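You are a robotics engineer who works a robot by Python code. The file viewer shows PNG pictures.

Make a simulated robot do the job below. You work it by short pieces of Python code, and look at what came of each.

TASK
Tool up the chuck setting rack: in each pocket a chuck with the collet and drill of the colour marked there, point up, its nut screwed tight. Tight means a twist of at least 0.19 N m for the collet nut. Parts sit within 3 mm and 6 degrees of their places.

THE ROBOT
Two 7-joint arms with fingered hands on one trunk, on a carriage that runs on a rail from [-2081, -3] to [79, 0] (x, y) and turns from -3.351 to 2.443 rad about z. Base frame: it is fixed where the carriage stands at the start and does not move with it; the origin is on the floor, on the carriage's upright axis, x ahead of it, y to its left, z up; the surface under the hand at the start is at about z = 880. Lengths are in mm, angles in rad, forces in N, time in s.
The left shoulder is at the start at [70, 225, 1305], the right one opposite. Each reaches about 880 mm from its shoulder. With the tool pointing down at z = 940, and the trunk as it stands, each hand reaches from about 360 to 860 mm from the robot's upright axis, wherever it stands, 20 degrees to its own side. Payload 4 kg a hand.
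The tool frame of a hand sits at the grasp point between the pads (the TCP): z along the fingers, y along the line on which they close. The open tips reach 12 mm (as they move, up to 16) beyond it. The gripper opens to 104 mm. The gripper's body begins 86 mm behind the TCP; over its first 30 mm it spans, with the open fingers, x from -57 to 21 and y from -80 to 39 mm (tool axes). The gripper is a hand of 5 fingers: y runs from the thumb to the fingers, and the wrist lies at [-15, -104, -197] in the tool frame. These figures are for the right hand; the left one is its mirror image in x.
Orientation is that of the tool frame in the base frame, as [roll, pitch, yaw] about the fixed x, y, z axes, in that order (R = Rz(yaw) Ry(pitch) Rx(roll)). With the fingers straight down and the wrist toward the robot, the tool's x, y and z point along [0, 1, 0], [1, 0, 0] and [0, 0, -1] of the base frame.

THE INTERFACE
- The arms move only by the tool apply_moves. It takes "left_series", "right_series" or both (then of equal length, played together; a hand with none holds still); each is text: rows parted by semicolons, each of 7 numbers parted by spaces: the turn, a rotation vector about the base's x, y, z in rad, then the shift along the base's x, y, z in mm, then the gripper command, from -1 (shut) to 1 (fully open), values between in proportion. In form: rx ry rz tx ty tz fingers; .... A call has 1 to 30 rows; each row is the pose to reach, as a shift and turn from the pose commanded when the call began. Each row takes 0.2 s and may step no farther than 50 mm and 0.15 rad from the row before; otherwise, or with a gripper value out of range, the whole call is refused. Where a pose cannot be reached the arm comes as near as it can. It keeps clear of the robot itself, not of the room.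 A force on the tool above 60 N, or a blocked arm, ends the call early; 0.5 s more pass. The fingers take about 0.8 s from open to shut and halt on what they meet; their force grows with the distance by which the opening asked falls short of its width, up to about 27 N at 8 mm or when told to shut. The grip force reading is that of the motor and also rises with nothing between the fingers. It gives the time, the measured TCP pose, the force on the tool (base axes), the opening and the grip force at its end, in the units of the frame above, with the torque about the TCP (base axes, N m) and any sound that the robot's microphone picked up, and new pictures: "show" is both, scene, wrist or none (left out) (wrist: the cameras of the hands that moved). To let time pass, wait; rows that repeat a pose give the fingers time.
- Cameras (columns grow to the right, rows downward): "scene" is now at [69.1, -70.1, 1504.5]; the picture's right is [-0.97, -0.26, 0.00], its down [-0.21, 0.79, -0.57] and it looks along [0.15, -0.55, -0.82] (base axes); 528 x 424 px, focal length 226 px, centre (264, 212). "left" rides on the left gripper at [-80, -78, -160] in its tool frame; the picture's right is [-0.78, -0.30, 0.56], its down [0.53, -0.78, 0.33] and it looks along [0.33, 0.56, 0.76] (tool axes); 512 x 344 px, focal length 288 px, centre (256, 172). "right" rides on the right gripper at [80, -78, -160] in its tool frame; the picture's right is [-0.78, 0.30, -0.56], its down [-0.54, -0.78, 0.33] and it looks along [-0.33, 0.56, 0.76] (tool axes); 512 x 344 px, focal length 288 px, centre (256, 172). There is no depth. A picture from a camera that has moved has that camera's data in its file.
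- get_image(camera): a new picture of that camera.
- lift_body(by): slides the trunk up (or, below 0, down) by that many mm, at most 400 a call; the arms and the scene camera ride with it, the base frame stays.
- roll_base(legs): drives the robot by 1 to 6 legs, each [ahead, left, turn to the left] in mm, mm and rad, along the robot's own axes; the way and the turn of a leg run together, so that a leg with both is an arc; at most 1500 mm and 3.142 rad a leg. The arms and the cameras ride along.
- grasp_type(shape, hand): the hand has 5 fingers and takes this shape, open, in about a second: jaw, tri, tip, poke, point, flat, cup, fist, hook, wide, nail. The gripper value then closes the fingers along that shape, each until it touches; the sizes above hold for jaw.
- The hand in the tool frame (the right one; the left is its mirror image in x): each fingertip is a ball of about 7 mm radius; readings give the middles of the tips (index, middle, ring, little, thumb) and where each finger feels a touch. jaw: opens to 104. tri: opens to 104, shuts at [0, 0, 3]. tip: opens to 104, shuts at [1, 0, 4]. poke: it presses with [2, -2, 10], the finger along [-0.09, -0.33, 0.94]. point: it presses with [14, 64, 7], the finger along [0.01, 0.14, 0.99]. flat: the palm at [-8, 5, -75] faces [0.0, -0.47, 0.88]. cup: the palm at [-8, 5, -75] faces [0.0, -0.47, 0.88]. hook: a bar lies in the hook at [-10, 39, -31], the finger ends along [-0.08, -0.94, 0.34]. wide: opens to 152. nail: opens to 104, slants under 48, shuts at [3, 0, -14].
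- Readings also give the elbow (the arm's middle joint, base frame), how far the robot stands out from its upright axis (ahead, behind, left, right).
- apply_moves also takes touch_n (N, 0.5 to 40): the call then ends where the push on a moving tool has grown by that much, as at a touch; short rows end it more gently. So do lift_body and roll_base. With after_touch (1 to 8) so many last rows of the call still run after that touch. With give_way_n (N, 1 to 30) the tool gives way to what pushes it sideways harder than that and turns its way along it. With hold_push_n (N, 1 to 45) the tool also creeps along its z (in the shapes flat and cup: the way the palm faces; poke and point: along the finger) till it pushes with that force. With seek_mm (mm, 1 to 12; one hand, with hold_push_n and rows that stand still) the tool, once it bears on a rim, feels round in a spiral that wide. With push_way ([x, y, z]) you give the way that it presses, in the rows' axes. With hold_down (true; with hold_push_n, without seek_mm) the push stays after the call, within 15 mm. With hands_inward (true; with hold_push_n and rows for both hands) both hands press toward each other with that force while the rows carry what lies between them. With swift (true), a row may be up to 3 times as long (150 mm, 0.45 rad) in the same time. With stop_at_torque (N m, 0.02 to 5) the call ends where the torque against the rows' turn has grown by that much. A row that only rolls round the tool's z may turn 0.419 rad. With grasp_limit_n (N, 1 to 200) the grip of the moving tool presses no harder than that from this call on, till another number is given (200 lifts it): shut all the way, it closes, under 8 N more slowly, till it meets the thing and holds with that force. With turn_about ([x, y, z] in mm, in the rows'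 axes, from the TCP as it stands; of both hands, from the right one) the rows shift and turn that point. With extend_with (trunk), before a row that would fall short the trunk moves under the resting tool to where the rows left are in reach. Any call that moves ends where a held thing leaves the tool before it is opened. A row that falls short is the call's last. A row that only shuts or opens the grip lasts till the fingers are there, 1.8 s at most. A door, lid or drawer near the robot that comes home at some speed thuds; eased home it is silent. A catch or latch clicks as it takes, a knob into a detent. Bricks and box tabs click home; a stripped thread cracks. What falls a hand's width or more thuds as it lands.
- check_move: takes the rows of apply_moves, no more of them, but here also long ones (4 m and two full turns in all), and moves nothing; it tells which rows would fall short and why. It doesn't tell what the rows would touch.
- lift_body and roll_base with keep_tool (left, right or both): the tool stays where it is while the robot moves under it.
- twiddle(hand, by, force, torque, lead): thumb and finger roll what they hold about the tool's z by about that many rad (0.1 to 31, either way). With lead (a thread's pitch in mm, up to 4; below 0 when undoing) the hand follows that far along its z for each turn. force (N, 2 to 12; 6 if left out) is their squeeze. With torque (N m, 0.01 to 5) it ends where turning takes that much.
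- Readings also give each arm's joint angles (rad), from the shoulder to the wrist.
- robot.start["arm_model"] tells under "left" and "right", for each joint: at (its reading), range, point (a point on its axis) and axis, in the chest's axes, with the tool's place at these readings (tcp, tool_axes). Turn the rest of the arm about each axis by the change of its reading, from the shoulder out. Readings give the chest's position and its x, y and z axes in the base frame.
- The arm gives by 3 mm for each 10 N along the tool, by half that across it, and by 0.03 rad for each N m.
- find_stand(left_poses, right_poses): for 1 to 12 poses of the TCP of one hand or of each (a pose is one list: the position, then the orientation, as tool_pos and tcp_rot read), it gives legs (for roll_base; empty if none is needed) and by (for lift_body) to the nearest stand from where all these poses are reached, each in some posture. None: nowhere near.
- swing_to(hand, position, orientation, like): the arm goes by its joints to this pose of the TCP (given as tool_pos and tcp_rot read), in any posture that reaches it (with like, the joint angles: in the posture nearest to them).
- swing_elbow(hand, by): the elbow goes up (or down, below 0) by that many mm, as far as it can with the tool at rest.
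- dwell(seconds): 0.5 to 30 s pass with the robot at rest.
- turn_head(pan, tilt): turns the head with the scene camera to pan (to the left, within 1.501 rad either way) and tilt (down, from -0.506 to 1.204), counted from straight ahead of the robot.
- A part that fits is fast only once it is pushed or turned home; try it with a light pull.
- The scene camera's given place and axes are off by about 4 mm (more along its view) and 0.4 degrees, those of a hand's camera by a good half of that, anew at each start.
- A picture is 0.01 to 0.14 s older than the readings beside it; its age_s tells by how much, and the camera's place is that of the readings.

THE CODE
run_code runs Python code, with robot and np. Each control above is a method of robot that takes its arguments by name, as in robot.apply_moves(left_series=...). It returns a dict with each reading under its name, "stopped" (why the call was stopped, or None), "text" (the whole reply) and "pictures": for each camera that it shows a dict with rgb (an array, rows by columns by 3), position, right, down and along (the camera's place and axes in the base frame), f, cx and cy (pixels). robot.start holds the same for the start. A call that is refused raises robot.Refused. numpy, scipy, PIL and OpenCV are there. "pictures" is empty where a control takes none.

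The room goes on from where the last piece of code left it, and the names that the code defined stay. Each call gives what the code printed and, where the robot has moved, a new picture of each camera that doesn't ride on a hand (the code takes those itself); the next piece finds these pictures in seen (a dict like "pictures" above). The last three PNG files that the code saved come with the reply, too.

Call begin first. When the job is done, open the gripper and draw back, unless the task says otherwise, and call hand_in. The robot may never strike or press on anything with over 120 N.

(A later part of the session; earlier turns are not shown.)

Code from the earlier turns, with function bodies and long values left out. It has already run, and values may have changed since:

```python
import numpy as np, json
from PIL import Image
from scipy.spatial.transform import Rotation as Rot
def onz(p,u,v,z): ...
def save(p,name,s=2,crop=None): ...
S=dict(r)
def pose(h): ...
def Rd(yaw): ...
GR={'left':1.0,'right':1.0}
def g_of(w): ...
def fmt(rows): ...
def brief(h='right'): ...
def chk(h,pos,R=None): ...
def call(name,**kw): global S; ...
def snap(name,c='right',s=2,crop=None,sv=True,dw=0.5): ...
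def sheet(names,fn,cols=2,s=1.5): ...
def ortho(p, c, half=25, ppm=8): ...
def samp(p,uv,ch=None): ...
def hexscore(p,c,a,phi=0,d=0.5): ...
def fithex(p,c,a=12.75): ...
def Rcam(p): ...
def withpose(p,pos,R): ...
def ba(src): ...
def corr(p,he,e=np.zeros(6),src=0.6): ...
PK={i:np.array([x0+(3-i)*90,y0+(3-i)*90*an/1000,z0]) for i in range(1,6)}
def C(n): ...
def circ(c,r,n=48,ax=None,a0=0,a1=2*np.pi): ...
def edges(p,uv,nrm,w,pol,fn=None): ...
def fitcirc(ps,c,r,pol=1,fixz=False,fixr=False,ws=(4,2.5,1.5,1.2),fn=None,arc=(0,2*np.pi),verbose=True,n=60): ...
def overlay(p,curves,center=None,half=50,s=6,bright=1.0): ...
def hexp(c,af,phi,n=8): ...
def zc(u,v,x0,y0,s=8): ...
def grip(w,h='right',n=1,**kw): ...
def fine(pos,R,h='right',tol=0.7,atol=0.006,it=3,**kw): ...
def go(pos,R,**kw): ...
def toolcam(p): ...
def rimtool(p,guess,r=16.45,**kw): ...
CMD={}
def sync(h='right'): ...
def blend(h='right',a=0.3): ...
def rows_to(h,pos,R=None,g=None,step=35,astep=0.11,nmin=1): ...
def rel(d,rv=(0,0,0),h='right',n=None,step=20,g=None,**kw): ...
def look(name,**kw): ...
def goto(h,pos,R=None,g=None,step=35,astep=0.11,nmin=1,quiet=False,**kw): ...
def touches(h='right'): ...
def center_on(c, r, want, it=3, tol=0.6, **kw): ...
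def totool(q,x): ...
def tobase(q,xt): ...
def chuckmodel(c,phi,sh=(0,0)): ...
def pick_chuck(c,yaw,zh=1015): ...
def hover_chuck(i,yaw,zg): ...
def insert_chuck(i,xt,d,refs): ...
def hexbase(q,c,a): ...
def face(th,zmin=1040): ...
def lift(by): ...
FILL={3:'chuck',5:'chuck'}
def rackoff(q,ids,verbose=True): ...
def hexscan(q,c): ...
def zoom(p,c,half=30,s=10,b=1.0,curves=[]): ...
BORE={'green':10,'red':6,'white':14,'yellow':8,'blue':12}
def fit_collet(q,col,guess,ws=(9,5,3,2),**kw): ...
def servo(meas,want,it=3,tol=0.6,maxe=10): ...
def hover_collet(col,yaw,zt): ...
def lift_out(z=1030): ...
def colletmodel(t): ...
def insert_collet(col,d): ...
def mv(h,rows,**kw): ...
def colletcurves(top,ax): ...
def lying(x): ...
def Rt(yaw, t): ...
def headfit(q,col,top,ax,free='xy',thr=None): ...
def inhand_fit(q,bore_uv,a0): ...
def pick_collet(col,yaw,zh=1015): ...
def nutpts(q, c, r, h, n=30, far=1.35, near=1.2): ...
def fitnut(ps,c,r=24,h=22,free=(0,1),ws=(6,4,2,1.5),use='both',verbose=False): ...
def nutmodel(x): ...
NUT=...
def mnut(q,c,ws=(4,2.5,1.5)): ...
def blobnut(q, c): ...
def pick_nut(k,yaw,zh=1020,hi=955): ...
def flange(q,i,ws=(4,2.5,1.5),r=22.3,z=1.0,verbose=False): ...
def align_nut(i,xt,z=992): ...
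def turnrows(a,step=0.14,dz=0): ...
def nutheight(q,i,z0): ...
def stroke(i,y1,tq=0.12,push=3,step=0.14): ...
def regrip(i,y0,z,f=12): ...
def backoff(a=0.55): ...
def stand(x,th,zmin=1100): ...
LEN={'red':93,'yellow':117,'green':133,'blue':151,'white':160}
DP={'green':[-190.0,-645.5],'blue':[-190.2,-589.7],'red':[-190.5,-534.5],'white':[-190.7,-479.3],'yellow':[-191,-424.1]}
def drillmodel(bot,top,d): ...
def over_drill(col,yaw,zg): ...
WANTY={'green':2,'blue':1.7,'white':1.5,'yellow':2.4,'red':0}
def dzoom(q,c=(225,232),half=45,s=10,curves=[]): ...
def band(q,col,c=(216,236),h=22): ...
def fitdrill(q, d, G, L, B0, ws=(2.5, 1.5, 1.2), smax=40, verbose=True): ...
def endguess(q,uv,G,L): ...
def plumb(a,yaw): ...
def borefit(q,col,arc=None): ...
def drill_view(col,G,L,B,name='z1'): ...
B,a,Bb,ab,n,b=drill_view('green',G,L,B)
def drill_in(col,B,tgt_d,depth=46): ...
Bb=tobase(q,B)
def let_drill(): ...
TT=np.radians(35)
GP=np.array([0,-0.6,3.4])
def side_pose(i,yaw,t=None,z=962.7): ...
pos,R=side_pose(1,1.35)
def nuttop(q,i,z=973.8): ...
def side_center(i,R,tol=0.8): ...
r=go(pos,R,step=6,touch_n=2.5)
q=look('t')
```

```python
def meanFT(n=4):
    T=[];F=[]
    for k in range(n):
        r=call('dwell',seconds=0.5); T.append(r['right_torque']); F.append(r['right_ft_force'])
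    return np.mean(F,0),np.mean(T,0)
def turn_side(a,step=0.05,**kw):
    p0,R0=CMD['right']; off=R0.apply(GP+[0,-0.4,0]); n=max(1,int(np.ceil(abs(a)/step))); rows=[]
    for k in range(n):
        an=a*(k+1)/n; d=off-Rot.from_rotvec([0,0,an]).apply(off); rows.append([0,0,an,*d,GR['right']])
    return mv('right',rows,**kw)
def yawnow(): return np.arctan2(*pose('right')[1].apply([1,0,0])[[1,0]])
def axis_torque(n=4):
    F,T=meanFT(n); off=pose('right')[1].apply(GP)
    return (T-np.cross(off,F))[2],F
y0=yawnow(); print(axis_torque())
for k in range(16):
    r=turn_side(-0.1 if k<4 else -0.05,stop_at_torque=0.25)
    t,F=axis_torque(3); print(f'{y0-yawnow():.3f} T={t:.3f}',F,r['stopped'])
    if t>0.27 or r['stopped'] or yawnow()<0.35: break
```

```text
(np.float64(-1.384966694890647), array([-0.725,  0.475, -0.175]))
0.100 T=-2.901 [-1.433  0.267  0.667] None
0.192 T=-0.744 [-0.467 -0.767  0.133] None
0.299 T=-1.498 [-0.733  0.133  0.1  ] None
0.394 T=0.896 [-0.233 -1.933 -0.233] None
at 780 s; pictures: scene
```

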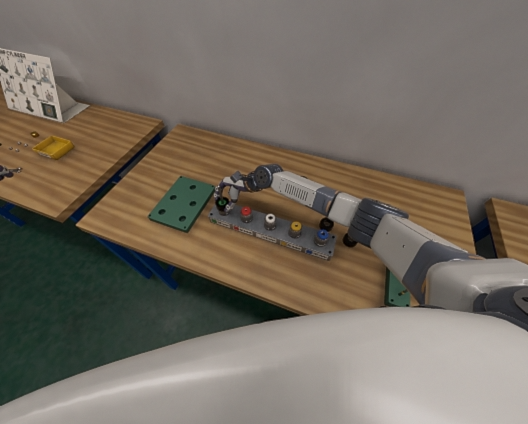

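```python
def axis_torque(n=4):
    F,T=meanFT(n); off=pose('right')[1].apply(GP)/1000
    return (T-np.cross(off,F))[2],F
print(axis_torque())
for k in range(16):
    r=turn_side(-0.05,stop_at_torque=0.25)
    t,F=axis_torque(3); print(f'{y0-yawnow():.3f} T={t:.3f}',F,r['stopped'])
    if t>0.27 or r['stopped'] or yawnow()<0.35: break
print(S['right_elbow'])
```

```text
(np.float64(0.11744164206198673), array([ 0.5  , -2.275, -0.15 ]))
0.438 T=0.120 [-0.567 -1.9   -0.033] None
0.493 T=0.143 [-1.2 -1.9  0.5] None
0.543 T=0.179 [ 0.    -2.133  0.133] None
0.593 T=0.212 [-0.567 -2.567 -2.567] None
0.641 T=0.241 [-1.133 -2.6    0.1  ] None
0.692 T=0.308 [-1.033 -2.467  0.133] None
[-38.1, -423.6, 1164.1]
at 795 s; pictures: scene
```

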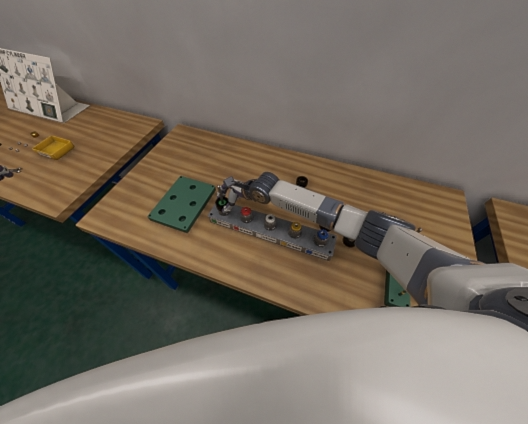

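```python
print('held',axis_torque(6))
grip(56); grip(74); print('zero',axis_torque(6))
r=rel([0,0,150],step=12,touch_n=3); brief()
q=look('t'); save(q,'t',2); FILL[1]='done'
go([400,-520,1130],Rd(0.7))
call('swing_elbow',hand='right',by=80); call('dwell',seconds=0.5); sync(); print(S['right_elbow'])
```

```text
held (np.float64(0.294359150370658), array([-1.1  , -2.417,  0.017]))
zero (np.float64(-0.009089758905273028), array([ 0.367, -0.25 , -0.333]))
t=809.6 pos=[428.9, -515.4, 1115.7] rot=[-3.141, -0.615, 0.649] F=[-0.3, 0.2, 0.1] T=[0.0, 0.02, -0.04] w=73.6 gf=0.1 stop=None {}
[8.1, -504.1, 1353.7]
at 814 s; pictures: scene, t.png
```

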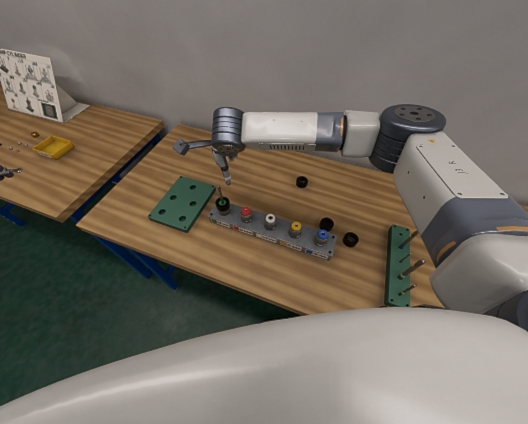

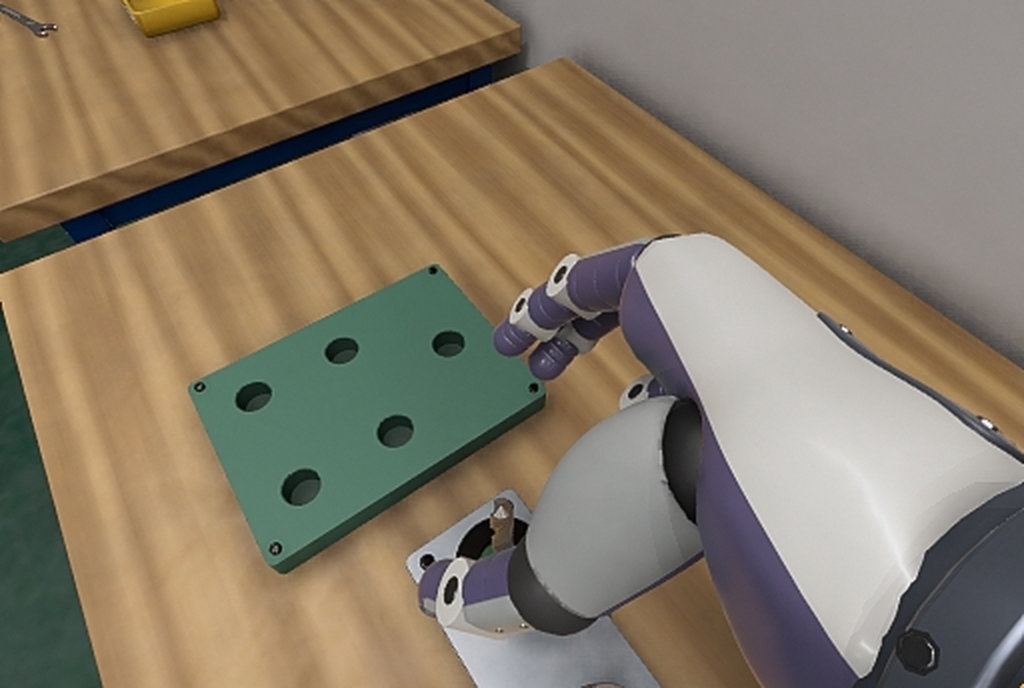

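```python
def carry_nut(i,zt,yaw,z=1040):
    rel([0,0,12],step=4); rel([0,0,z-CMD['right'][0][2]],step=20)
def seat_nut(i,zt,yaw,z=1040):
    go([PK[i][0],PK[i][1],z],Rd(yaw),step=20); go([PK[i][0],PK[i][1],1025],Rd(yaw))
    q=look('h'); assert 36<S['right_grip_width']<44
    top=mnut(q,tobase(q,[0,-0.8,zt])); xt=totool(q,top); print('in hand',xt)
    Image.fromarray(overlay(q,nutmodel(np.r_[top,24.8,22.3])+[circ(PK[i]+flange(q,i)+[0,0,1],22.3)],top-[0,0,40],70,5,1.6)).save('z1.png')
    align_nut(i,xt)
    r=rel([0,0,-24],n=24,touch_n=4); q=look('t'); brief()
    z,fo=nutheight(q,i,978.5); print('nut top',z); save(q,'t',1.5)
    return z
go([300,-640,1120],Rd(0.6)); face(-0.75,1100)
zt=pick_nut(5,0.5,1040); carry_nut(2,zt,0)
z=seat_nut(2,zt,1.7)
```

```text
base [68.1, -1.2, -0.752] [454.6, -560.6, 1118.9] [47.9, -540.7, 1352.5]
  in tool [-0.771  0.619 53.87 ] base [ 201.206 -783.373  902.3  ] err [-0.523 -0.651]
  in tool [-0.643  1.163 17.979] base [ 200.527 -783.925  902.3  ] err [-0.15  -1.066]
  in tool [ 0.369 -0.074 17.827] base [ 201.167 -784.681  902.3  ] err [0.143 0.505]
t=831.4 pos=[200.7, -784.9, 897.8] rot=[-3.139, -0.003, 0.501] F=[-1.0, 0.0, 0.1] T=[0.0, 0.03, 0.01] w=41.8 gf=12.0 stop=None {'right_touch': [[7.4, 23.0, 3.5], [-7.8, 24.0, 4.0], None, None, [-1.2, -24.1, 3.5]]}
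in hand [-1.799 -0.641 -5.163]
  fo [ 0.158 -0.559] d [0.336 0.943]
  fo [ 0.192 -0.44 ] d [0.367 1.179]
  fo [ 0.111 -0.295] d [-0.34  -0.891]
  fo [-0.103 -0.313] d [0.023 0.195]
t=848.9 pos=[339.2, -511.1, 974.3] rot=[3.139, 0.004, 1.702] F=[-1.4, 2.0, 0.9] T=[0.0, -0.03, -0.01] w=41.2 gf=12.1 stop=None {'right_touch': [[7.3, 22.6, 3.6], [-7.9, 22.6, 3.9], None, None, [0.1, -23.7, 3.2]]}
nut top 978.3193162109842
at 849 s; pictures: scene, z1.png, t.png
```

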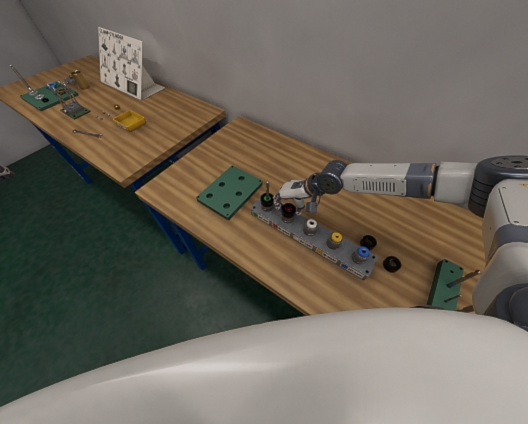

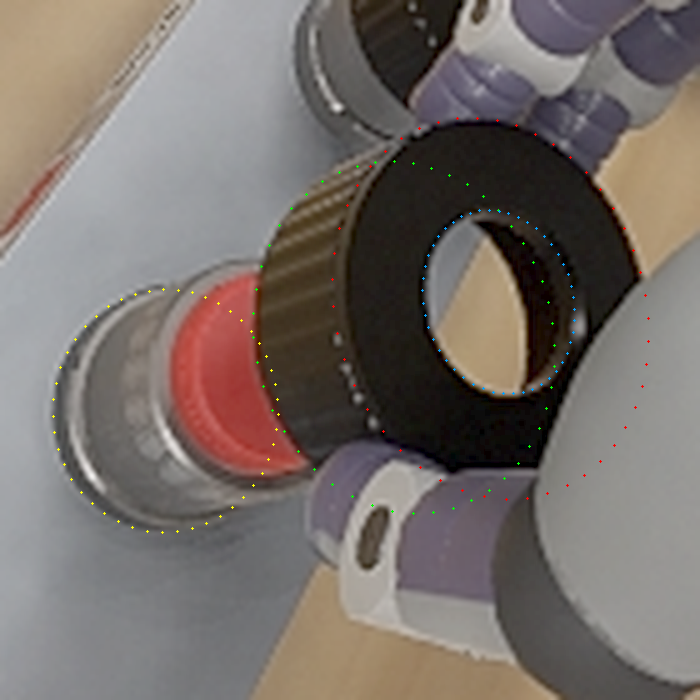

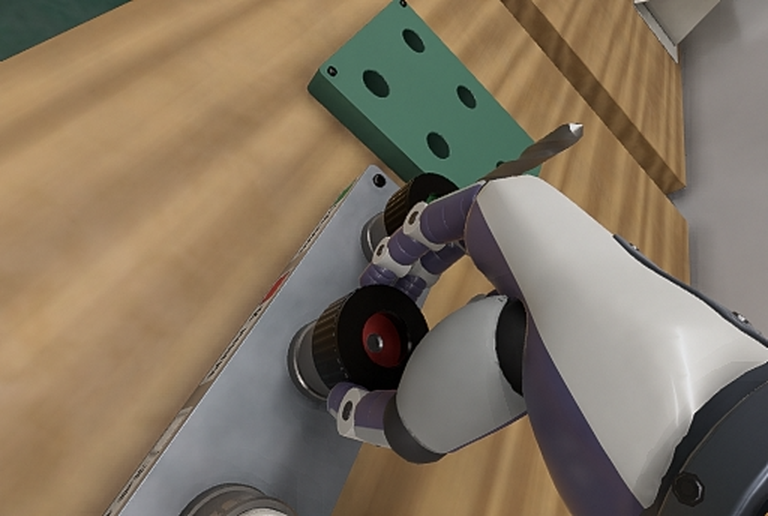

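```python
def stroke(i,y1,tq=0.11,push=3,step=0.14):
    q=look('t'); y0=CMD['right'][1].as_euler('xyz')[2]
    xt=totool(q,np.r_[(PK[i]+flange(q,i))[:2],965]); xt=np.clip(xt[:2],-2.5,2.5)
    ta=pose('right')[1].apply([xt[0],xt[1],0])
    r=mv('right',turnrows(y1-y0,step),hold_push_n=push,stop_at_torque=tq,turn_about=list(map(float,ta)))
    st=r['stopped']; T=r['right_torque']
    q=look('t'); z,fo=nutheight(q,i,S['right_tool_pos'][2]+5.5)
    turned=y0-S['right_tcp_rot'][2]
    print(f"  turned {turned:.2f} ztop {z:.2f} tcp {S['right_tool_pos']} F {S['right_ft_force']} Tz {T[2]} {S['right_torque'][2]} elbow {S['right_elbow']} {(st or '')[:70]}")
    return st,turned,z
def yawrange(i,lo=-0.3,hi=1.9):
    y0=CMD['right'][1].as_euler('xyz')[2]
    while 'short' in robot.check_move(right_series=fmt(turnrows(lo-0.15-y0,0.14)))['text']: lo+=0.1
    while hi+0.1>y0 and 'short' in robot.check_move(right_series=fmt(turnrows(hi+0.1-y0,0.14)))['text']: hi-=0.1
    return lo,hi
def run_nut(i,lo=-0.3,hi=1.9,FAST=17.4):
    lo,hi=yawrange(i,lo,hi); print('range',lo,hi); tot=0; z=978.4; st=None
    while tot<FAST-0.05 and not st:
        y0=CMD['right'][1].as_euler('xyz')[2]
        if y0<lo+0.3: regrip(i,hi,978.4-tot*0.245); y0=hi
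        st,a,z=stroke(i,max(lo,y0-(FAST-tot))); tot+=a
    print('fast part',tot,st)
    if st: return tot,st
    for k in range(3):
        y0=CMD['right'][1].as_euler('xyz')[2]
        if y0<lo+1.0: regrip(i,min(hi,1.5),974.0); y0=min(hi,1.5)
        st,a,z=stroke(i,max(lo,y0-1.45),tq=0.085,step=0.05); tot+=a
        if st: break
    print('total',tot,st)
    return tot,st
tot,st=run_nut(2)
print(axis_torque(4))
```

```text
range -0.3 1.9
  turned 2.00 ztop 980.73 tcp [342.3, -516.4, 974.6] F [3.1, 1.3, 2.0] Tz -0.01 0.07 elbow [41.1, -465.1, 1186.0] 
  turned 2.20 ztop 977.87 tcp [339.5, -516.6, 970.1] F [1.0, 0.3, 4.0] Tz 0.0 0.03 elbow [40.4, -457.4, 1178.0] 
  turned 2.20 ztop 976.76 tcp [337.7, -514.7, 969.0] F [-1.8, 2.3, 3.0] Tz 0.05 0.02 elbow [37.2, -453.9, 1177.2] 
  turned 2.20 ztop 976.62 tcp [339.4, -516.6, 969.2] F [-1.3, 1.0, 2.7] Tz 0.03 0.02 elbow [38.3, -451.8, 1171.3] 
  turned 2.20 ztop 977.45 tcp [337.6, -515.4, 969.5] F [-0.4, 0.1, 2.7] Tz 0.08 0.05 elbow [38.1, -448.7, 1166.7] 
  turned 2.20 ztop 976.00 tcp [340.9, -517.3, 968.5] F [-1.2, 1.8, 2.7] Tz 0.02 0.06 elbow [36.5, -447.6, 1166.7] 
  turned 2.20 ztop 974.70 tcp [340.1, -515.5, 965.9] F [0.3, 0.8, 2.4] Tz 0.06 0.04 elbow [36.3, -446.7, 1163.8] 
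  turned 2.20 ztop 974.63 tcp [340.0, -514.4, 967.5] F [0.4, 1.4, 3.3] Tz 0.06 0.05 elbow [37.6, -446.2, 1162.7] 
fast part 17.397483300256084 None
  turned 1.32 ztop 974.14 tcp [338.6, -515.5, 966.8] F [-1.0, -0.2, 1.5] Tz 0.08 0.04 elbow [-12.2, -465.2, 1174.4] stopped in row 28 (right hand): the torque grew by the amount asked; t
total 18.71401247612796 stopped in row 28 (right hand): the torque grew by the amount asked; the commanded pose is now the measured one
(np.float64(0.10729401079535827), array([-0.35 ,  0.   ,  0.875]))
at 966 s; pictures: scene
```

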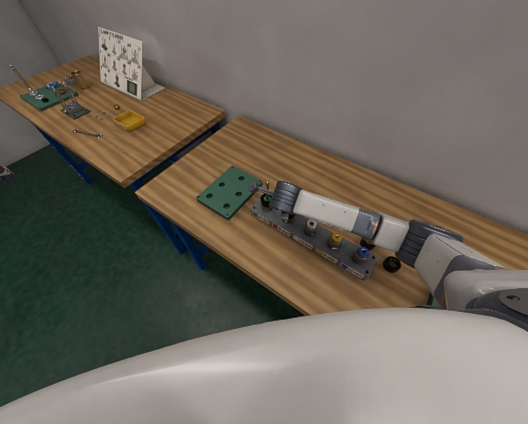

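```python
def elbow_up(z=1300):
    call('dwell',seconds=0.5)
    if S['right_elbow'][2]<z-15:
        call('swing_elbow',hand='right',by=z-S['right_elbow'][2]); call('dwell',seconds=0.5); sync()
    print('elbow',S['right_elbow'])
backoff(0.4); q=look('n2'); save(q,'z2',1.5); FILL[2]='nut'
go([339,-514,1060],None); go([230,-600,1060],Rd(0.8)); elbow_up(1330)
face(-1.05,1060)
zt=pick_nut(4,1.1,1030); print(S['right_elbow']); carry_nut(3,zt,0)
z=seat_nut(3,zt,1.7); assert 976.5<z<980 and S['right_tool_pos'][2]<976
```

```text
t=967.5 pos=[339.0, -515.7, 967.0] rot=[-3.138, 0.007, 0.579] F=[-0.4, 0.2, 0.7] T=[0.0, -0.01, -0.04] w=40.6 gf=11.6 stop=None {'right_touch': [[7.6, 22.9, 4.2], [-8.1, 22.9, 4.1], None, None, [1.4, -24.7, 2.9]]}
elbow [-165.3, -520.5, 1333.0]
base [66.6, -1.2, -1.05] [50.0, -619.9, 1060.5] [-307.3, -424.6, 1332.4]
  in tool [ 1.248 -0.664 51.84 ] base [  59.485 -607.74   902.3  ] err [-0.297  1.549]
  in tool [ 0.832  0.62  16.674] base [  60.365 -607.199  902.3  ] err [0.662 0.597]
  in tool [ 0.388 -0.163 15.925] base [  60.386 -607.108  902.3  ] err [-0.236  0.556]
t=990.2 pos=[61.0, -608.1, 897.0] rot=[3.14, 0.0, 1.099] F=[0.3, -1.0, 0.0] T=[-0.01, 0.0, 0.01] w=41.4 gf=11.8 stop=None {'right_touch': [[8.5, 22.7, 3.9], [-7.2, 22.7, 3.3], None, None, [1.7, -24.6, 3.2]]}
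[-264.8, -435.0, 1273.8]
in hand [ 0.931 -0.464 -5.309]
  fo [ 0.72  -0.982] d [ 1.932 -1.54 ]
  fo [ 0.647 -1.132] d [ 0.481 -0.033]
t=1005.5 pos=[250.5, -515.7, 971.9] rot=[-3.137, -0.004, 1.699] F=[-0.5, 0.0, -0.1] T=[-0.03, -0.04, 0.06] w=41.3 gf=11.9 stop=None {'right_touch': [[7.8, 23.2, 4.2], [-7.4, 22.7, 4.5], None, None, [1.3, -25.3, 2.7]]}
nut top 978.3385694954947
at 1006 s; pictures: scene, z2.png, z1.png, t.png
```

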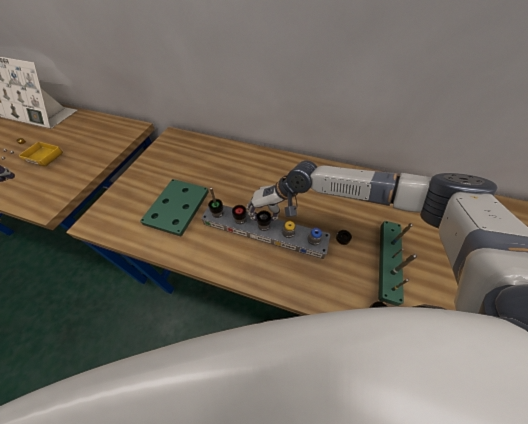

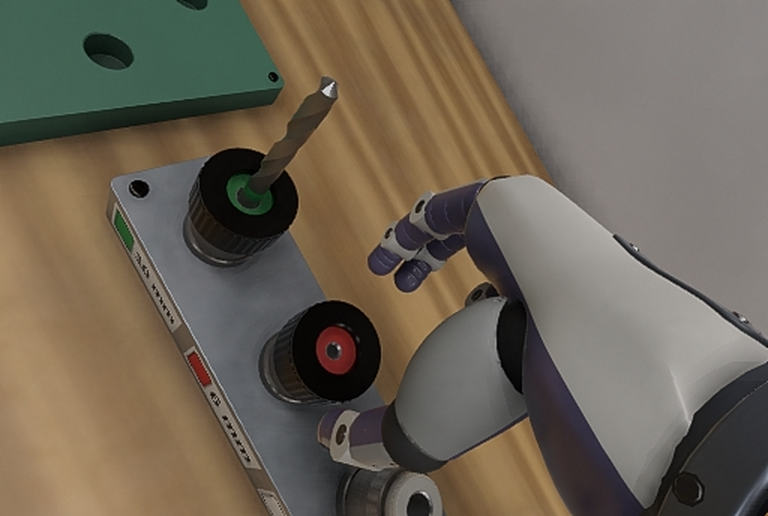

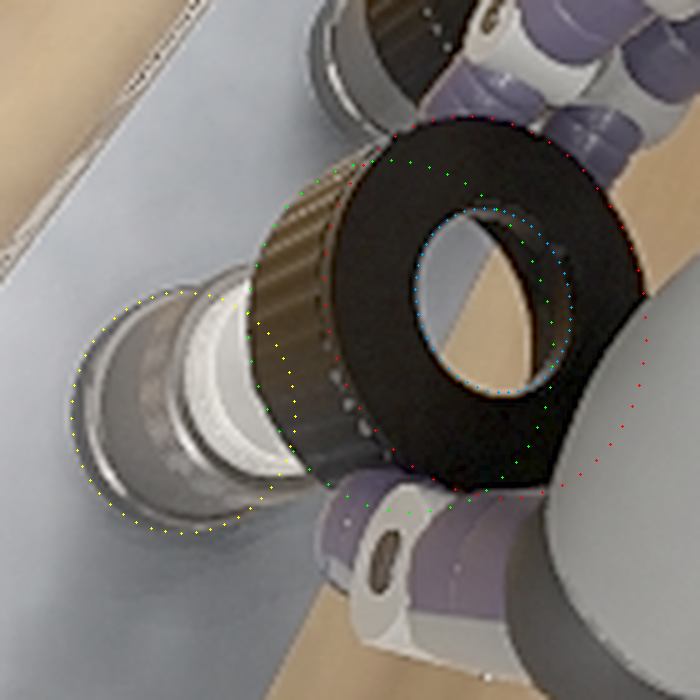

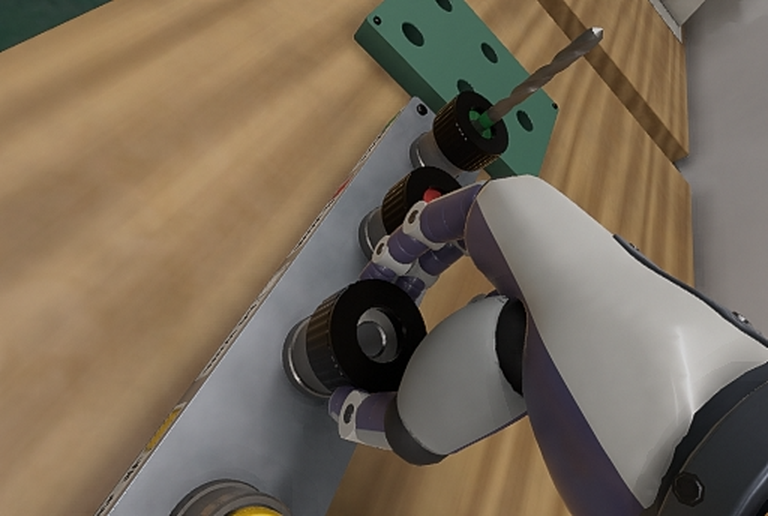

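```python
assert 976.5<z<980 and S['right_tool_pos'][2]<976 and abs(S['right_tool_pos'][0]-PK[3][0])<5
tot,st=run_nut(3,lo=-0.1); print(axis_torque(4))
assert st and 18<tot<19.4
backoff(0.4); q=look('n3'); save(q,'z2',1.5); FILL[3]='nut'
```

```text
range -0.1 1.9
  turned 1.80 ztop 978.15 tcp [248.7, -515.1, 972.1] F [-2.2, 1.7, 2.2] Tz 0.01 0.0 elbow [-76.4, -401.9, 1154.1] 
  turned 2.00 ztop 977.80 tcp [248.8, -515.3, 971.9] F [-0.1, -0.1, 3.3] Tz 0.06 0.01 elbow [-73.9, -396.1, 1147.2] 
  turned 2.00 ztop 976.67 tcp [250.8, -516.1, 969.6] F [-0.2, 0.3, 4.3] Tz 0.02 0.06 elbow [-72.5, -394.2, 1146.0] 
  turned 2.00 ztop 976.40 tcp [249.7, -516.1, 969.1] F [-1.3, 2.2, 3.7] Tz 0.02 0.02 elbow [-75.7, -388.5, 1143.5] 
  turned 2.01 ztop 975.41 tcp [248.5, -516.3, 967.8] F [-0.8, 0.7, 4.2] Tz 0.01 0.03 elbow [-70.8, -380.7, 1139.5] 
  turned 2.00 ztop 975.76 tcp [248.6, -516.0, 969.9] F [-1.6, 1.0, 3.6] Tz 0.03 0.05 elbow [-72.5, -374.8, 1132.5] 
  turned 2.00 ztop 975.46 tcp [247.8, -516.5, 969.5] F [-2.1, -0.2, 3.2] Tz 0.06 0.03 elbow [-71.3, -371.3, 1132.2] 
  turned 2.00 ztop 974.85 tcp [249.6, -516.2, 966.4] F [-1.7, 0.5, 2.8] Tz 0.02 0.04 elbow [-68.8, -368.5, 1128.0] 
  turned 1.58 ztop 974.28 tcp [251.6, -515.4, 967.1] F [-0.2, -0.2, 2.6] Tz 0.02 0.03 elbow [-117.7, -389.8, 1141.5] 
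fast part 17.402047367863094 None
  turned 1.22 ztop 974.10 tcp [251.0, -514.8, 967.9] F [0.1, 2.2, 3.2] Tz 0.03 0.08 elbow [-111.9, -382.2, 1135.7] stopped in row 26 (right hand): the torque grew by the amount asked; t
total 18.620389153985162 stopped in row 26 (right hand): the torque grew by the amount asked; the commanded pose is now the measured one
(np.float64(0.045146929240941935), array([-0.175,  1.55 ,  2.475]))
t=1131.5 pos=[251.4, -514.7, 968.1] rot=[-3.139, -0.004, 0.675] F=[0.0, 2.3, 0.6] T=[0.07, 0.08, -0.03] w=41.3 gf=12.2 stop=None {'right_touch': [[6.7, 22.0, 3.4], [-8.2, 20.7, 3.6], None, None, [-0.8, -27.1, 2.8]]}
at 1135 s; pictures: scene, z2.png
```

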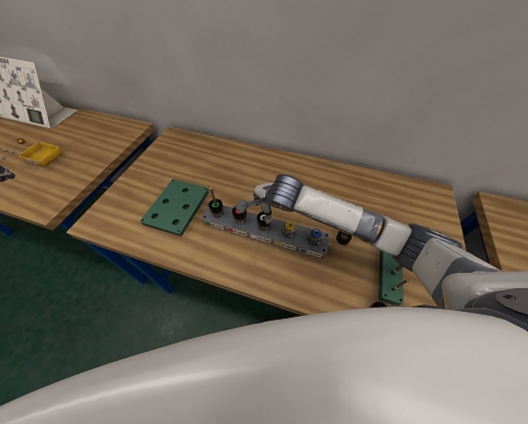

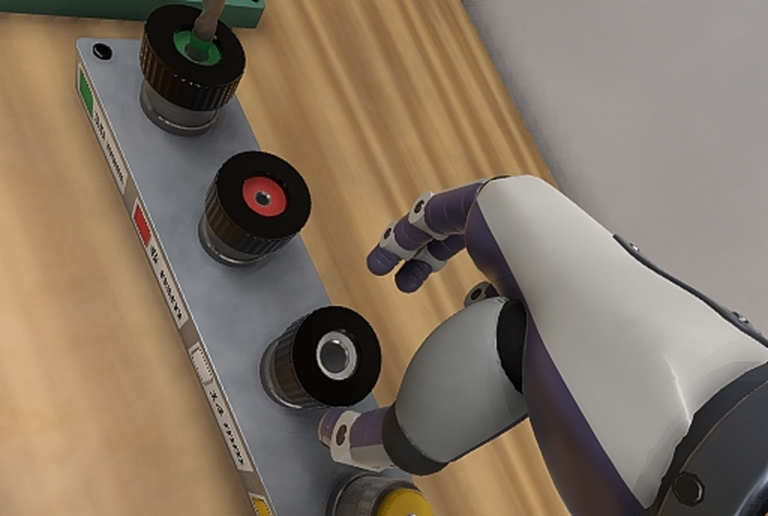

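```python
def regrip(i,y0,z,f=12):
    grip(62)
    R=Rd(y0); goto('right',np.r_[PK[i][:2],z-5.0]+R.apply([0,1.0,0]),R,astep=0.14,quiet=True)
    if S['right_elbow'][2]<1290:
        call('swing_elbow',hand='right',by=1320-S['right_elbow'][2]); call('dwell',seconds=0.5); sync()
    for k in range(3):
        q=look('t'); xt=totool(q,np.r_[(PK[i]+flange(q,i))[:2],z]); e=R.apply([xt[0],xt[1]+0.8,0])
        if np.linalg.norm(e)<0.9: break
        assert np.linalg.norm(e)<6
        rel(e*0.85)
    grip(0,grasp_limit_n=f); grip(0,n=2)
go([250,-514,1060],None); elbow_up(1330)
face(-1.25,1060)
NUT[3]=mnut(C('rd2'),onz(C('rd2'),253/2,308/2,902.3),(8,5,3,1.5)); print(NUT[3])
go([20,-570,1040],Rd(0.5)); elbow_up(1350)
zt=pick_nut(3,0.5,1030); print(S['right_elbow']); carry_nut(4,zt,0)
z=seat_nut(4,zt,1.5); print(S['right_elbow']); assert 976.5<z<980 and S['right_tool_pos'][2]<976
```

```text
elbow [-135.2, -501.3, 1328.2]
base [68.3, -2.4, -1.249] [142.2, -539.5, 1058.9] [-233.7, -449.5, 1327.6]
[ -31.485 -573.82   902.3  ]
elbow [-332.3, -398.0, 1343.5]
  in tool [ 0.465 -0.813 53.916] base [ -32.541 -574.596  902.3  ] err [-0.125  1.2  ]
  in tool [ 0.698 -0.97  16.497] base [ -32.214 -574.371  902.3  ] err [0.005 1.449]
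  in tool [ 0.159  0.232 17.454] base [ -32.422 -574.532  902.3  ] err [0.108 0.136]
t=1154.8 pos=[-31.2, -574.2, 897.2] rot=[3.141, 0.0, 0.499] F=[0.4, 0.0, -0.5] T=[-0.05, -0.01, -0.03] w=41.3 gf=12.2 stop=None {'right_touch': [[7.9, 23.2, 4.7], [-7.1, 23.3, 4.5], None, None, [1.0, -24.7, 3.2]]}
[-327.3, -382.1, 1286.1]
in hand [ 0.237 -0.208 -5.279]
  fo [ 0.085 -0.052] d [ 0.224 -0.491]
t=1168.5 pos=[160.1, -515.6, 974.0] rot=[3.14, 0.0, 1.504] F=[1.3, -0.3, -0.4] T=[-0.02, 0.0, 0.03] w=41.0 gf=11.3 stop=None {'right_touch': [[8.0, 23.4, 3.8], [-7.7, 23.6, 4.3], None, None, [1.3, -24.7, 2.2]]}
nut top 979.0924287879285
[-212.3, -460.6, 1336.8]
at 1168 s; pictures: scene, z1.png, t.png
```

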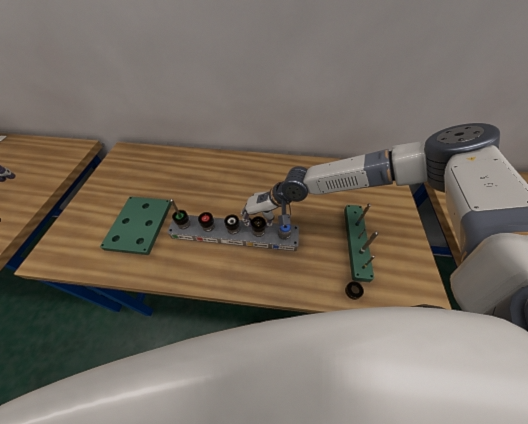

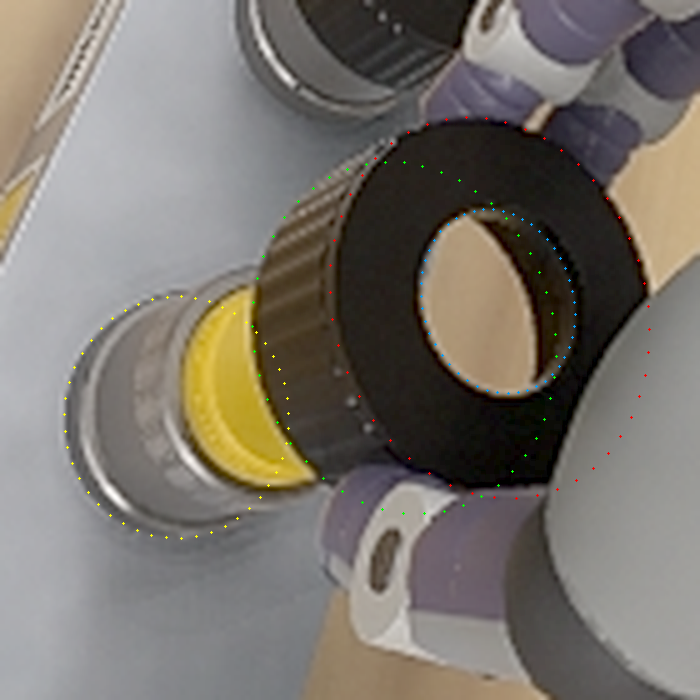

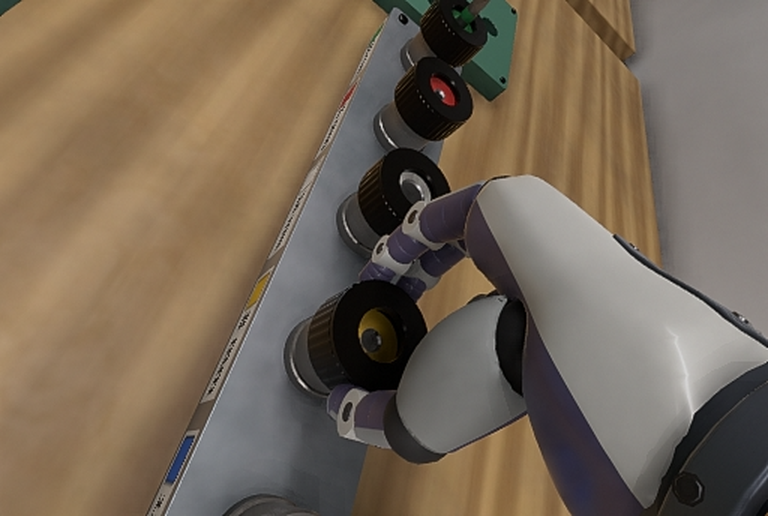

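```python
tot,st=run_nut(4,lo=-0.3,hi=1.7); print(axis_torque(4))
assert st and 18<tot<19.4
backoff(0.4); q=look('n4'); save(q,'z2',1.5); FILL[4]='nut'
```

```text
range -0.3 1.7
  turned 1.80 ztop 978.35 tcp [160.2, -516.0, 973.6] F [-1.0, 0.4, 0.7] Tz 0.04 0.02 elbow [-141.6, -397.6, 1190.4] 
  turned 2.00 ztop 977.11 tcp [159.6, -517.3, 969.4] F [-0.4, 0.8, 3.4] Tz 0.05 0.02 elbow [-141.8, -398.3, 1188.4] 
  turned 2.00 ztop 976.54 tcp [158.6, -516.5, 970.0] F [1.3, 1.4, 1.9] Tz 0.07 0.04 elbow [-147.6, -398.2, 1187.0] 
  turned 1.99 ztop 976.76 tcp [159.9, -514.8, 969.8] F [0.1, -0.5, 4.0] Tz 0.04 0.0 elbow [-146.2, -399.2, 1182.6] 
  turned 2.00 ztop 976.11 tcp [160.5, -514.9, 968.6] F [-1.7, 2.4, 2.7] Tz 0.06 0.08 elbow [-143.0, -395.2, 1182.1] 
  turned 2.00 ztop 975.40 tcp [159.3, -515.5, 968.1] F [-3.0, -0.6, 2.8] Tz 0.01 -0.02 elbow [-141.5, -387.8, 1178.6] 
  turned 2.00 ztop 974.73 tcp [159.5, -517.3, 968.0] F [0.6, 2.2, 3.2] Tz 0.0 0.04 elbow [-143.5, -385.4, 1173.1] 
  turned 2.00 ztop 974.63 tcp [158.4, -517.0, 967.9] F [0.9, 1.1, 2.7] Tz 0.01 0.03 elbow [-143.9, -384.5, 1171.3] 
  turned 1.60 ztop 974.00 tcp [160.6, -517.2, 965.1] F [-1.3, 1.2, 4.4] Tz 0.07 0.03 elbow [-183.8, -394.3, 1189.6] 
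fast part 17.407762216853165 None
  turned 1.26 ztop 973.82 tcp [160.1, -514.8, 966.5] F [0.6, -1.4, 0.8] Tz 0.06 0.06 elbow [-197.0, -390.4, 1190.7] stopped in row 27 (right hand): the torque grew by the amount asked; t
total 18.66529081452441 stopped in row 27 (right hand): the torque grew by the amount asked; the commanded pose is now the measured one
(np.float64(0.05192677860648223), array([-0.825, -0.7  ,  0.85 ]))
t=1291.9 pos=[159.6, -515.8, 967.6] rot=[3.14, 0.005, 0.646] F=[-1.9, -2.3, 0.9] T=[0.04, 0.06, -0.07] w=40.7 gf=12.2 stop=None {'right_touch': [[7.8, 22.9, 4.3], [-6.9, 22.5, 3.6], None, None, [2.3, -25.7, 2.4]]}
at 1295 s; pictures: scene, z2.png
```

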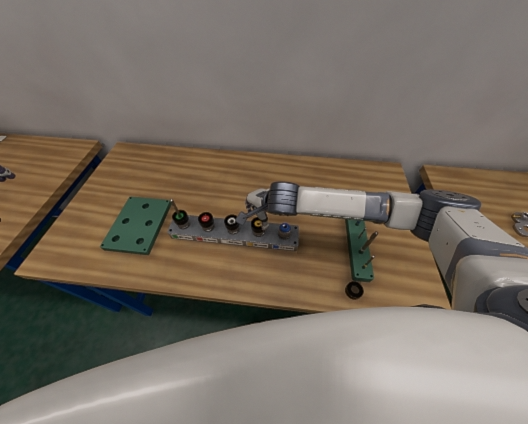

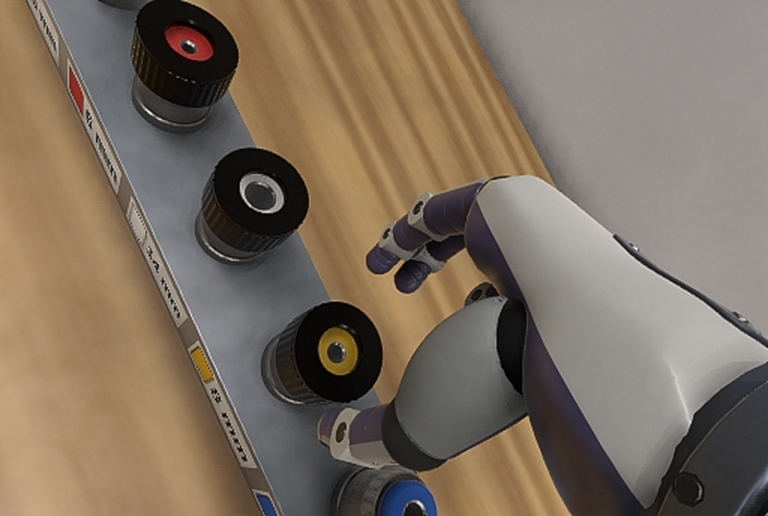

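```python
go([160,-514,1120],None); elbow_up(1330)
go([120,-540,1125],Rd(0.5))
stand(-350,-1.05,1120)
WANTY.update(white=1.8,blue=2.5,yellow=4.0)
q=over_drill('white',1.3,1000); save(q,'t',1.5)
```

```text
elbow [-237.4, -446.9, 1323.9]
base [-349.0, -3.2, -1.051] [-194.1, -519.7, 1125.2] [-589.8, -495.1, 1330.2] [-347.2, -1.3, 1407.1]
t=1312.0 pos=[-192.6, -480.1, 1000.8] rot=[-3.139, 0.0, 1.303] F=[0.0, 0.2, 0.2] T=[0.0, -0.01, 0.03] w=34.5 gf=0.1 stop=None {}
[[9.1, 25.7, 4.4], [-9.3, 25.4, 3.2], [-24.6, -7.1, -54.8], [-36.5, -9.2, -61.6], [-0.1, -26.2, 2.8]] [-601.8, -479.7, 1296.2]
at 1312 s; pictures: scene, z1.png, t.png
```

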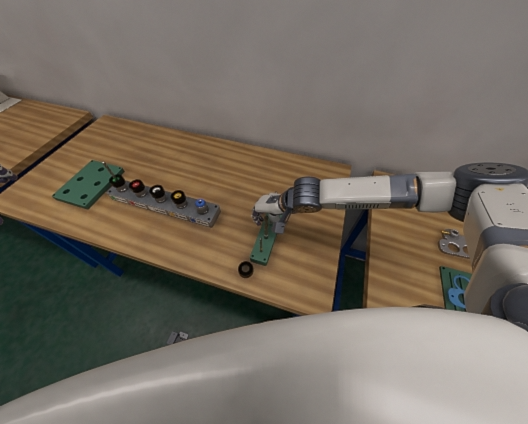

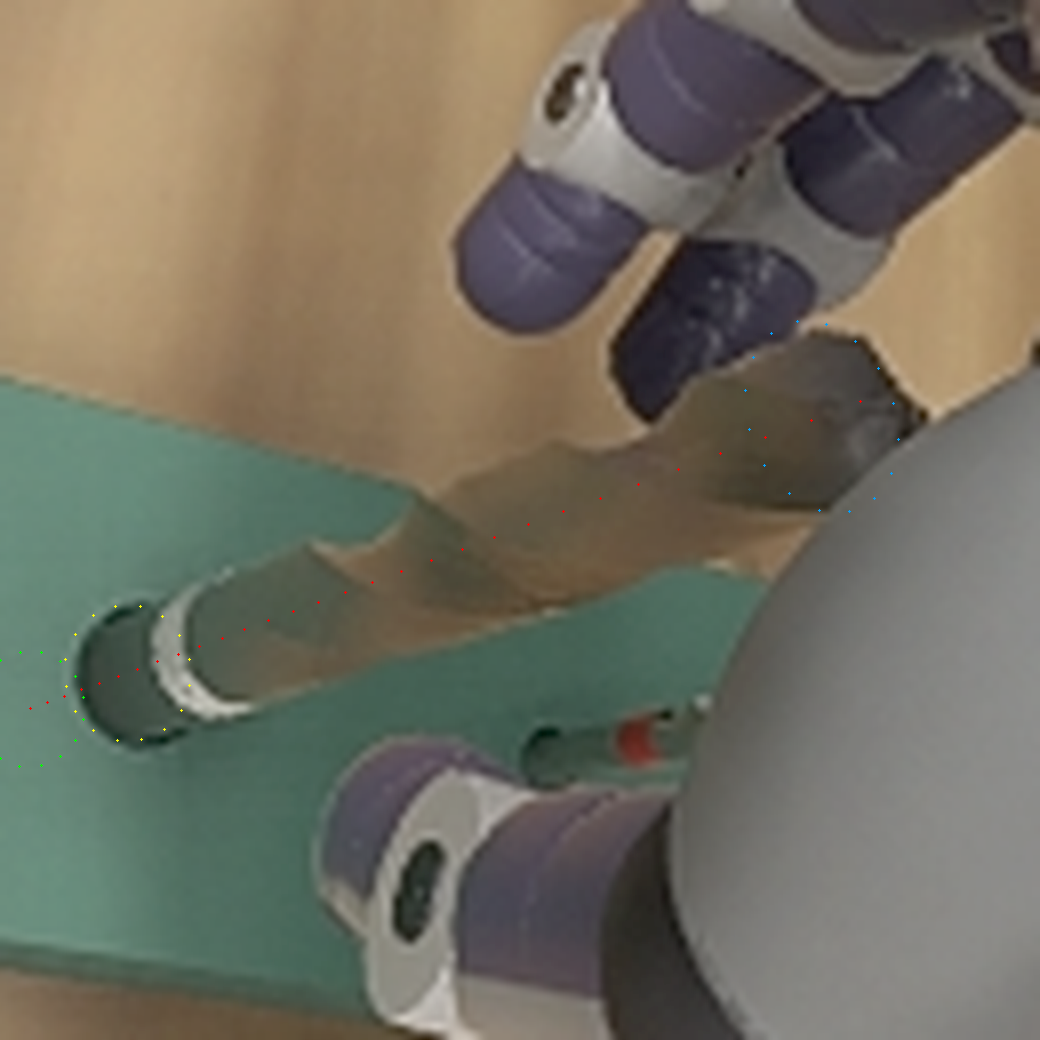

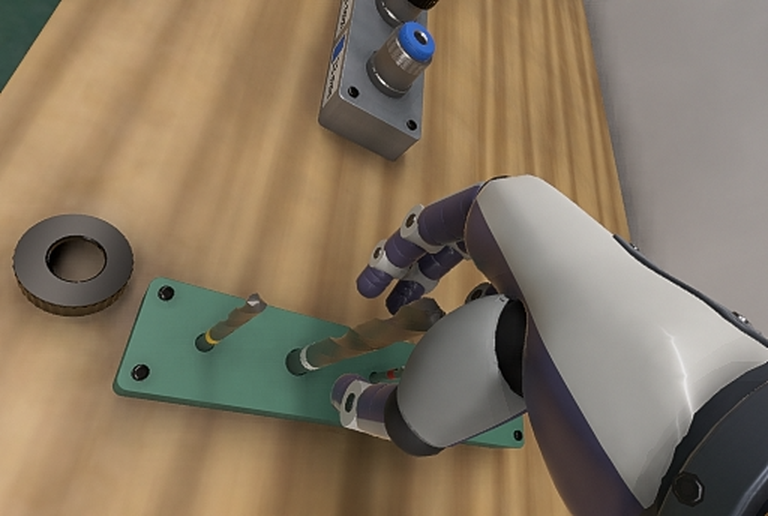

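```python
def take_drill(col,f):
    grip(BORE[col]+10,grasp_limit_n=3); grip(0,grasp_limit_n=3); grip(0,grasp_limit_n=f,n=2); call('dwell',seconds=1.5); brief(); print(S['right_fingertips'])
    q=look('dg'); zg=tobase(q,[0,0,0])[2]
    a1=overlay(q,drillmodel(np.r_[DP[col],880.3],np.r_[DP[col],880.3+LEN[col]],BORE[col]),np.r_[DP[col],zg-20],65,6,1.3)
    r=rel([0,0,39],step=3,touch_n=4); call('dwell',seconds=2); q=look('dg2'); brief(); print(S['right_fingertips'])
    sheet([a1,dzoom(q,(228,232),65,6)],'z1',2,1)
    return zg
zgrip=take_drill('white',6); print(zgrip)
```

```text
t=1316.4 pos=[-192.6, -480.3, 1000.5] rot=[-3.139, 0.0, 1.303] F=[1.3, -0.2, 1.5] T=[-0.03, -0.04, -0.02] w=6.2 gf=5.8 stop=None {'right_touch': [[5.0, 4.9, 4.3], [-6.0, 7.2, 4.4], None, None, [-1.4, -5.0, 2.8]]}
[[8.5, 7.5, 4.3], [-9.3, 11.1, 5.0], [-24.4, -4.8, -64.7], [-37.1, -6.1, -70.4], [-0.4, -10.9, 2.8]]
t=1322.4 pos=[-193.2, -478.3, 1039.0] rot=[-3.139, 0.0, 1.303] F=[-0.1, 0.3, -1.7] T=[0.01, 0.02, 0.01] w=6.3 gf=6.1 stop=None {'right_touch': [[4.0, 5.2, 4.4], [-5.3, 7.8, 3.8], None, None, [-0.7, -5.6, 3.4]]}
[[8.5, 7.5, 4.3], [-8.7, 10.9, 2.2], [-24.4, -4.8, -64.7], [-37.1, -6.1, -70.4], [-0.4, -10.9, 2.8]]
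1000.2677861371686
at 1322 s; pictures: scene, z1.png
```

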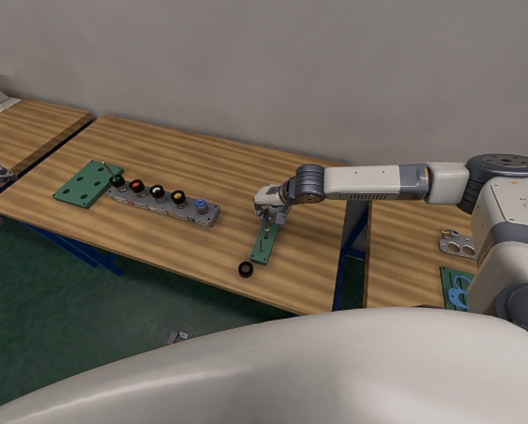

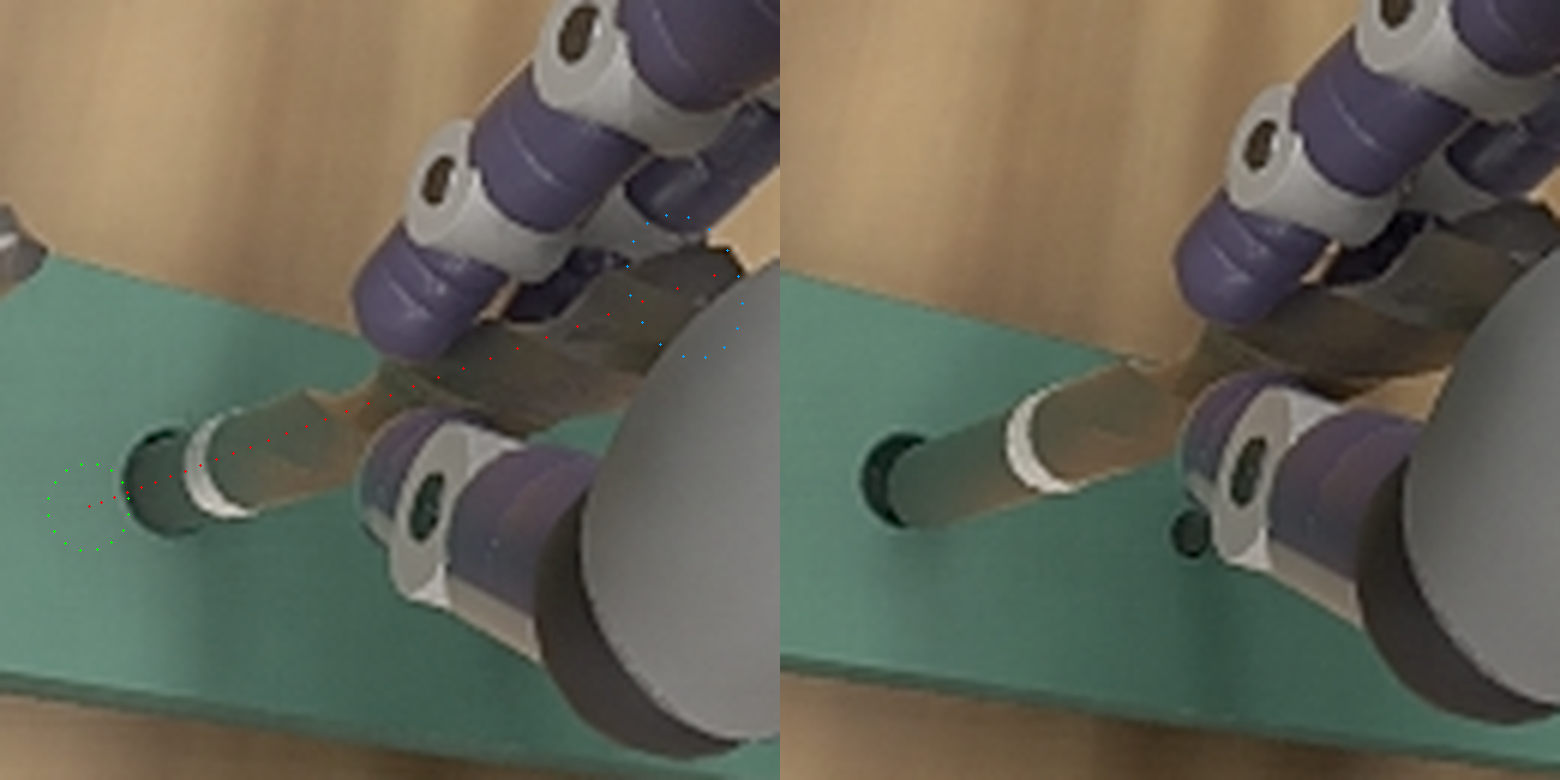

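```python
rel([0,0,90],step=10)
go([-150,-500,1130],Rd(0.9),step=12,astep=0.05)
stand(60,-1.05,1120)
go([PK[3][0],PK[3][1],1125],Rd(0.9),step=10,astep=0.05)
q=look('dh'); brief(); print(S['right_fingertips'])
G=np.array([-0.5,0.5,3.7]); L=zgrip-3.7-880.3
B,a,P=fitdrill(q,14,G,L,[0,0.5],ws=(4,3,2,1.2))
Image.fromarray(dzoom(q,(228,228),65,9,drillmodel(B,B+a*160,14)+[P])).save('z1.png')
```

```text
base [57.4, 2.4, -1.051] [258.5, -499.3, 1130.2] [-149.5, -505.3, 1341.4] [61.0, 0.5, 1408.8]
t=1331.9 pos=[247.3, -512.5, 1124.9] rot=[3.138, 0.004, 0.896] F=[0.5, -0.2, -1.2] T=[0.01, -0.03, 0.01] w=4.6 gf=5.8 stop=None {'right_touch': [[3.9, 5.1, 3.9], [-4.8, 7.4, 3.8], None, None, [0.1, -5.5, 3.2]]}
[[8.5, 7.5, 4.3], [-8.7, 10.9, 2.2], [-24.4, -4.8, -64.7], [-37.1, -6.1, -70.4], [0.2, -10.8, 3.1]]
  drill end [ -3.687   2.562 119.906] axis [ 0.028 -0.018 -0.999] goff 0.02 n 49 mad 0.27
at 1332 s; pictures: scene, z1.png
```

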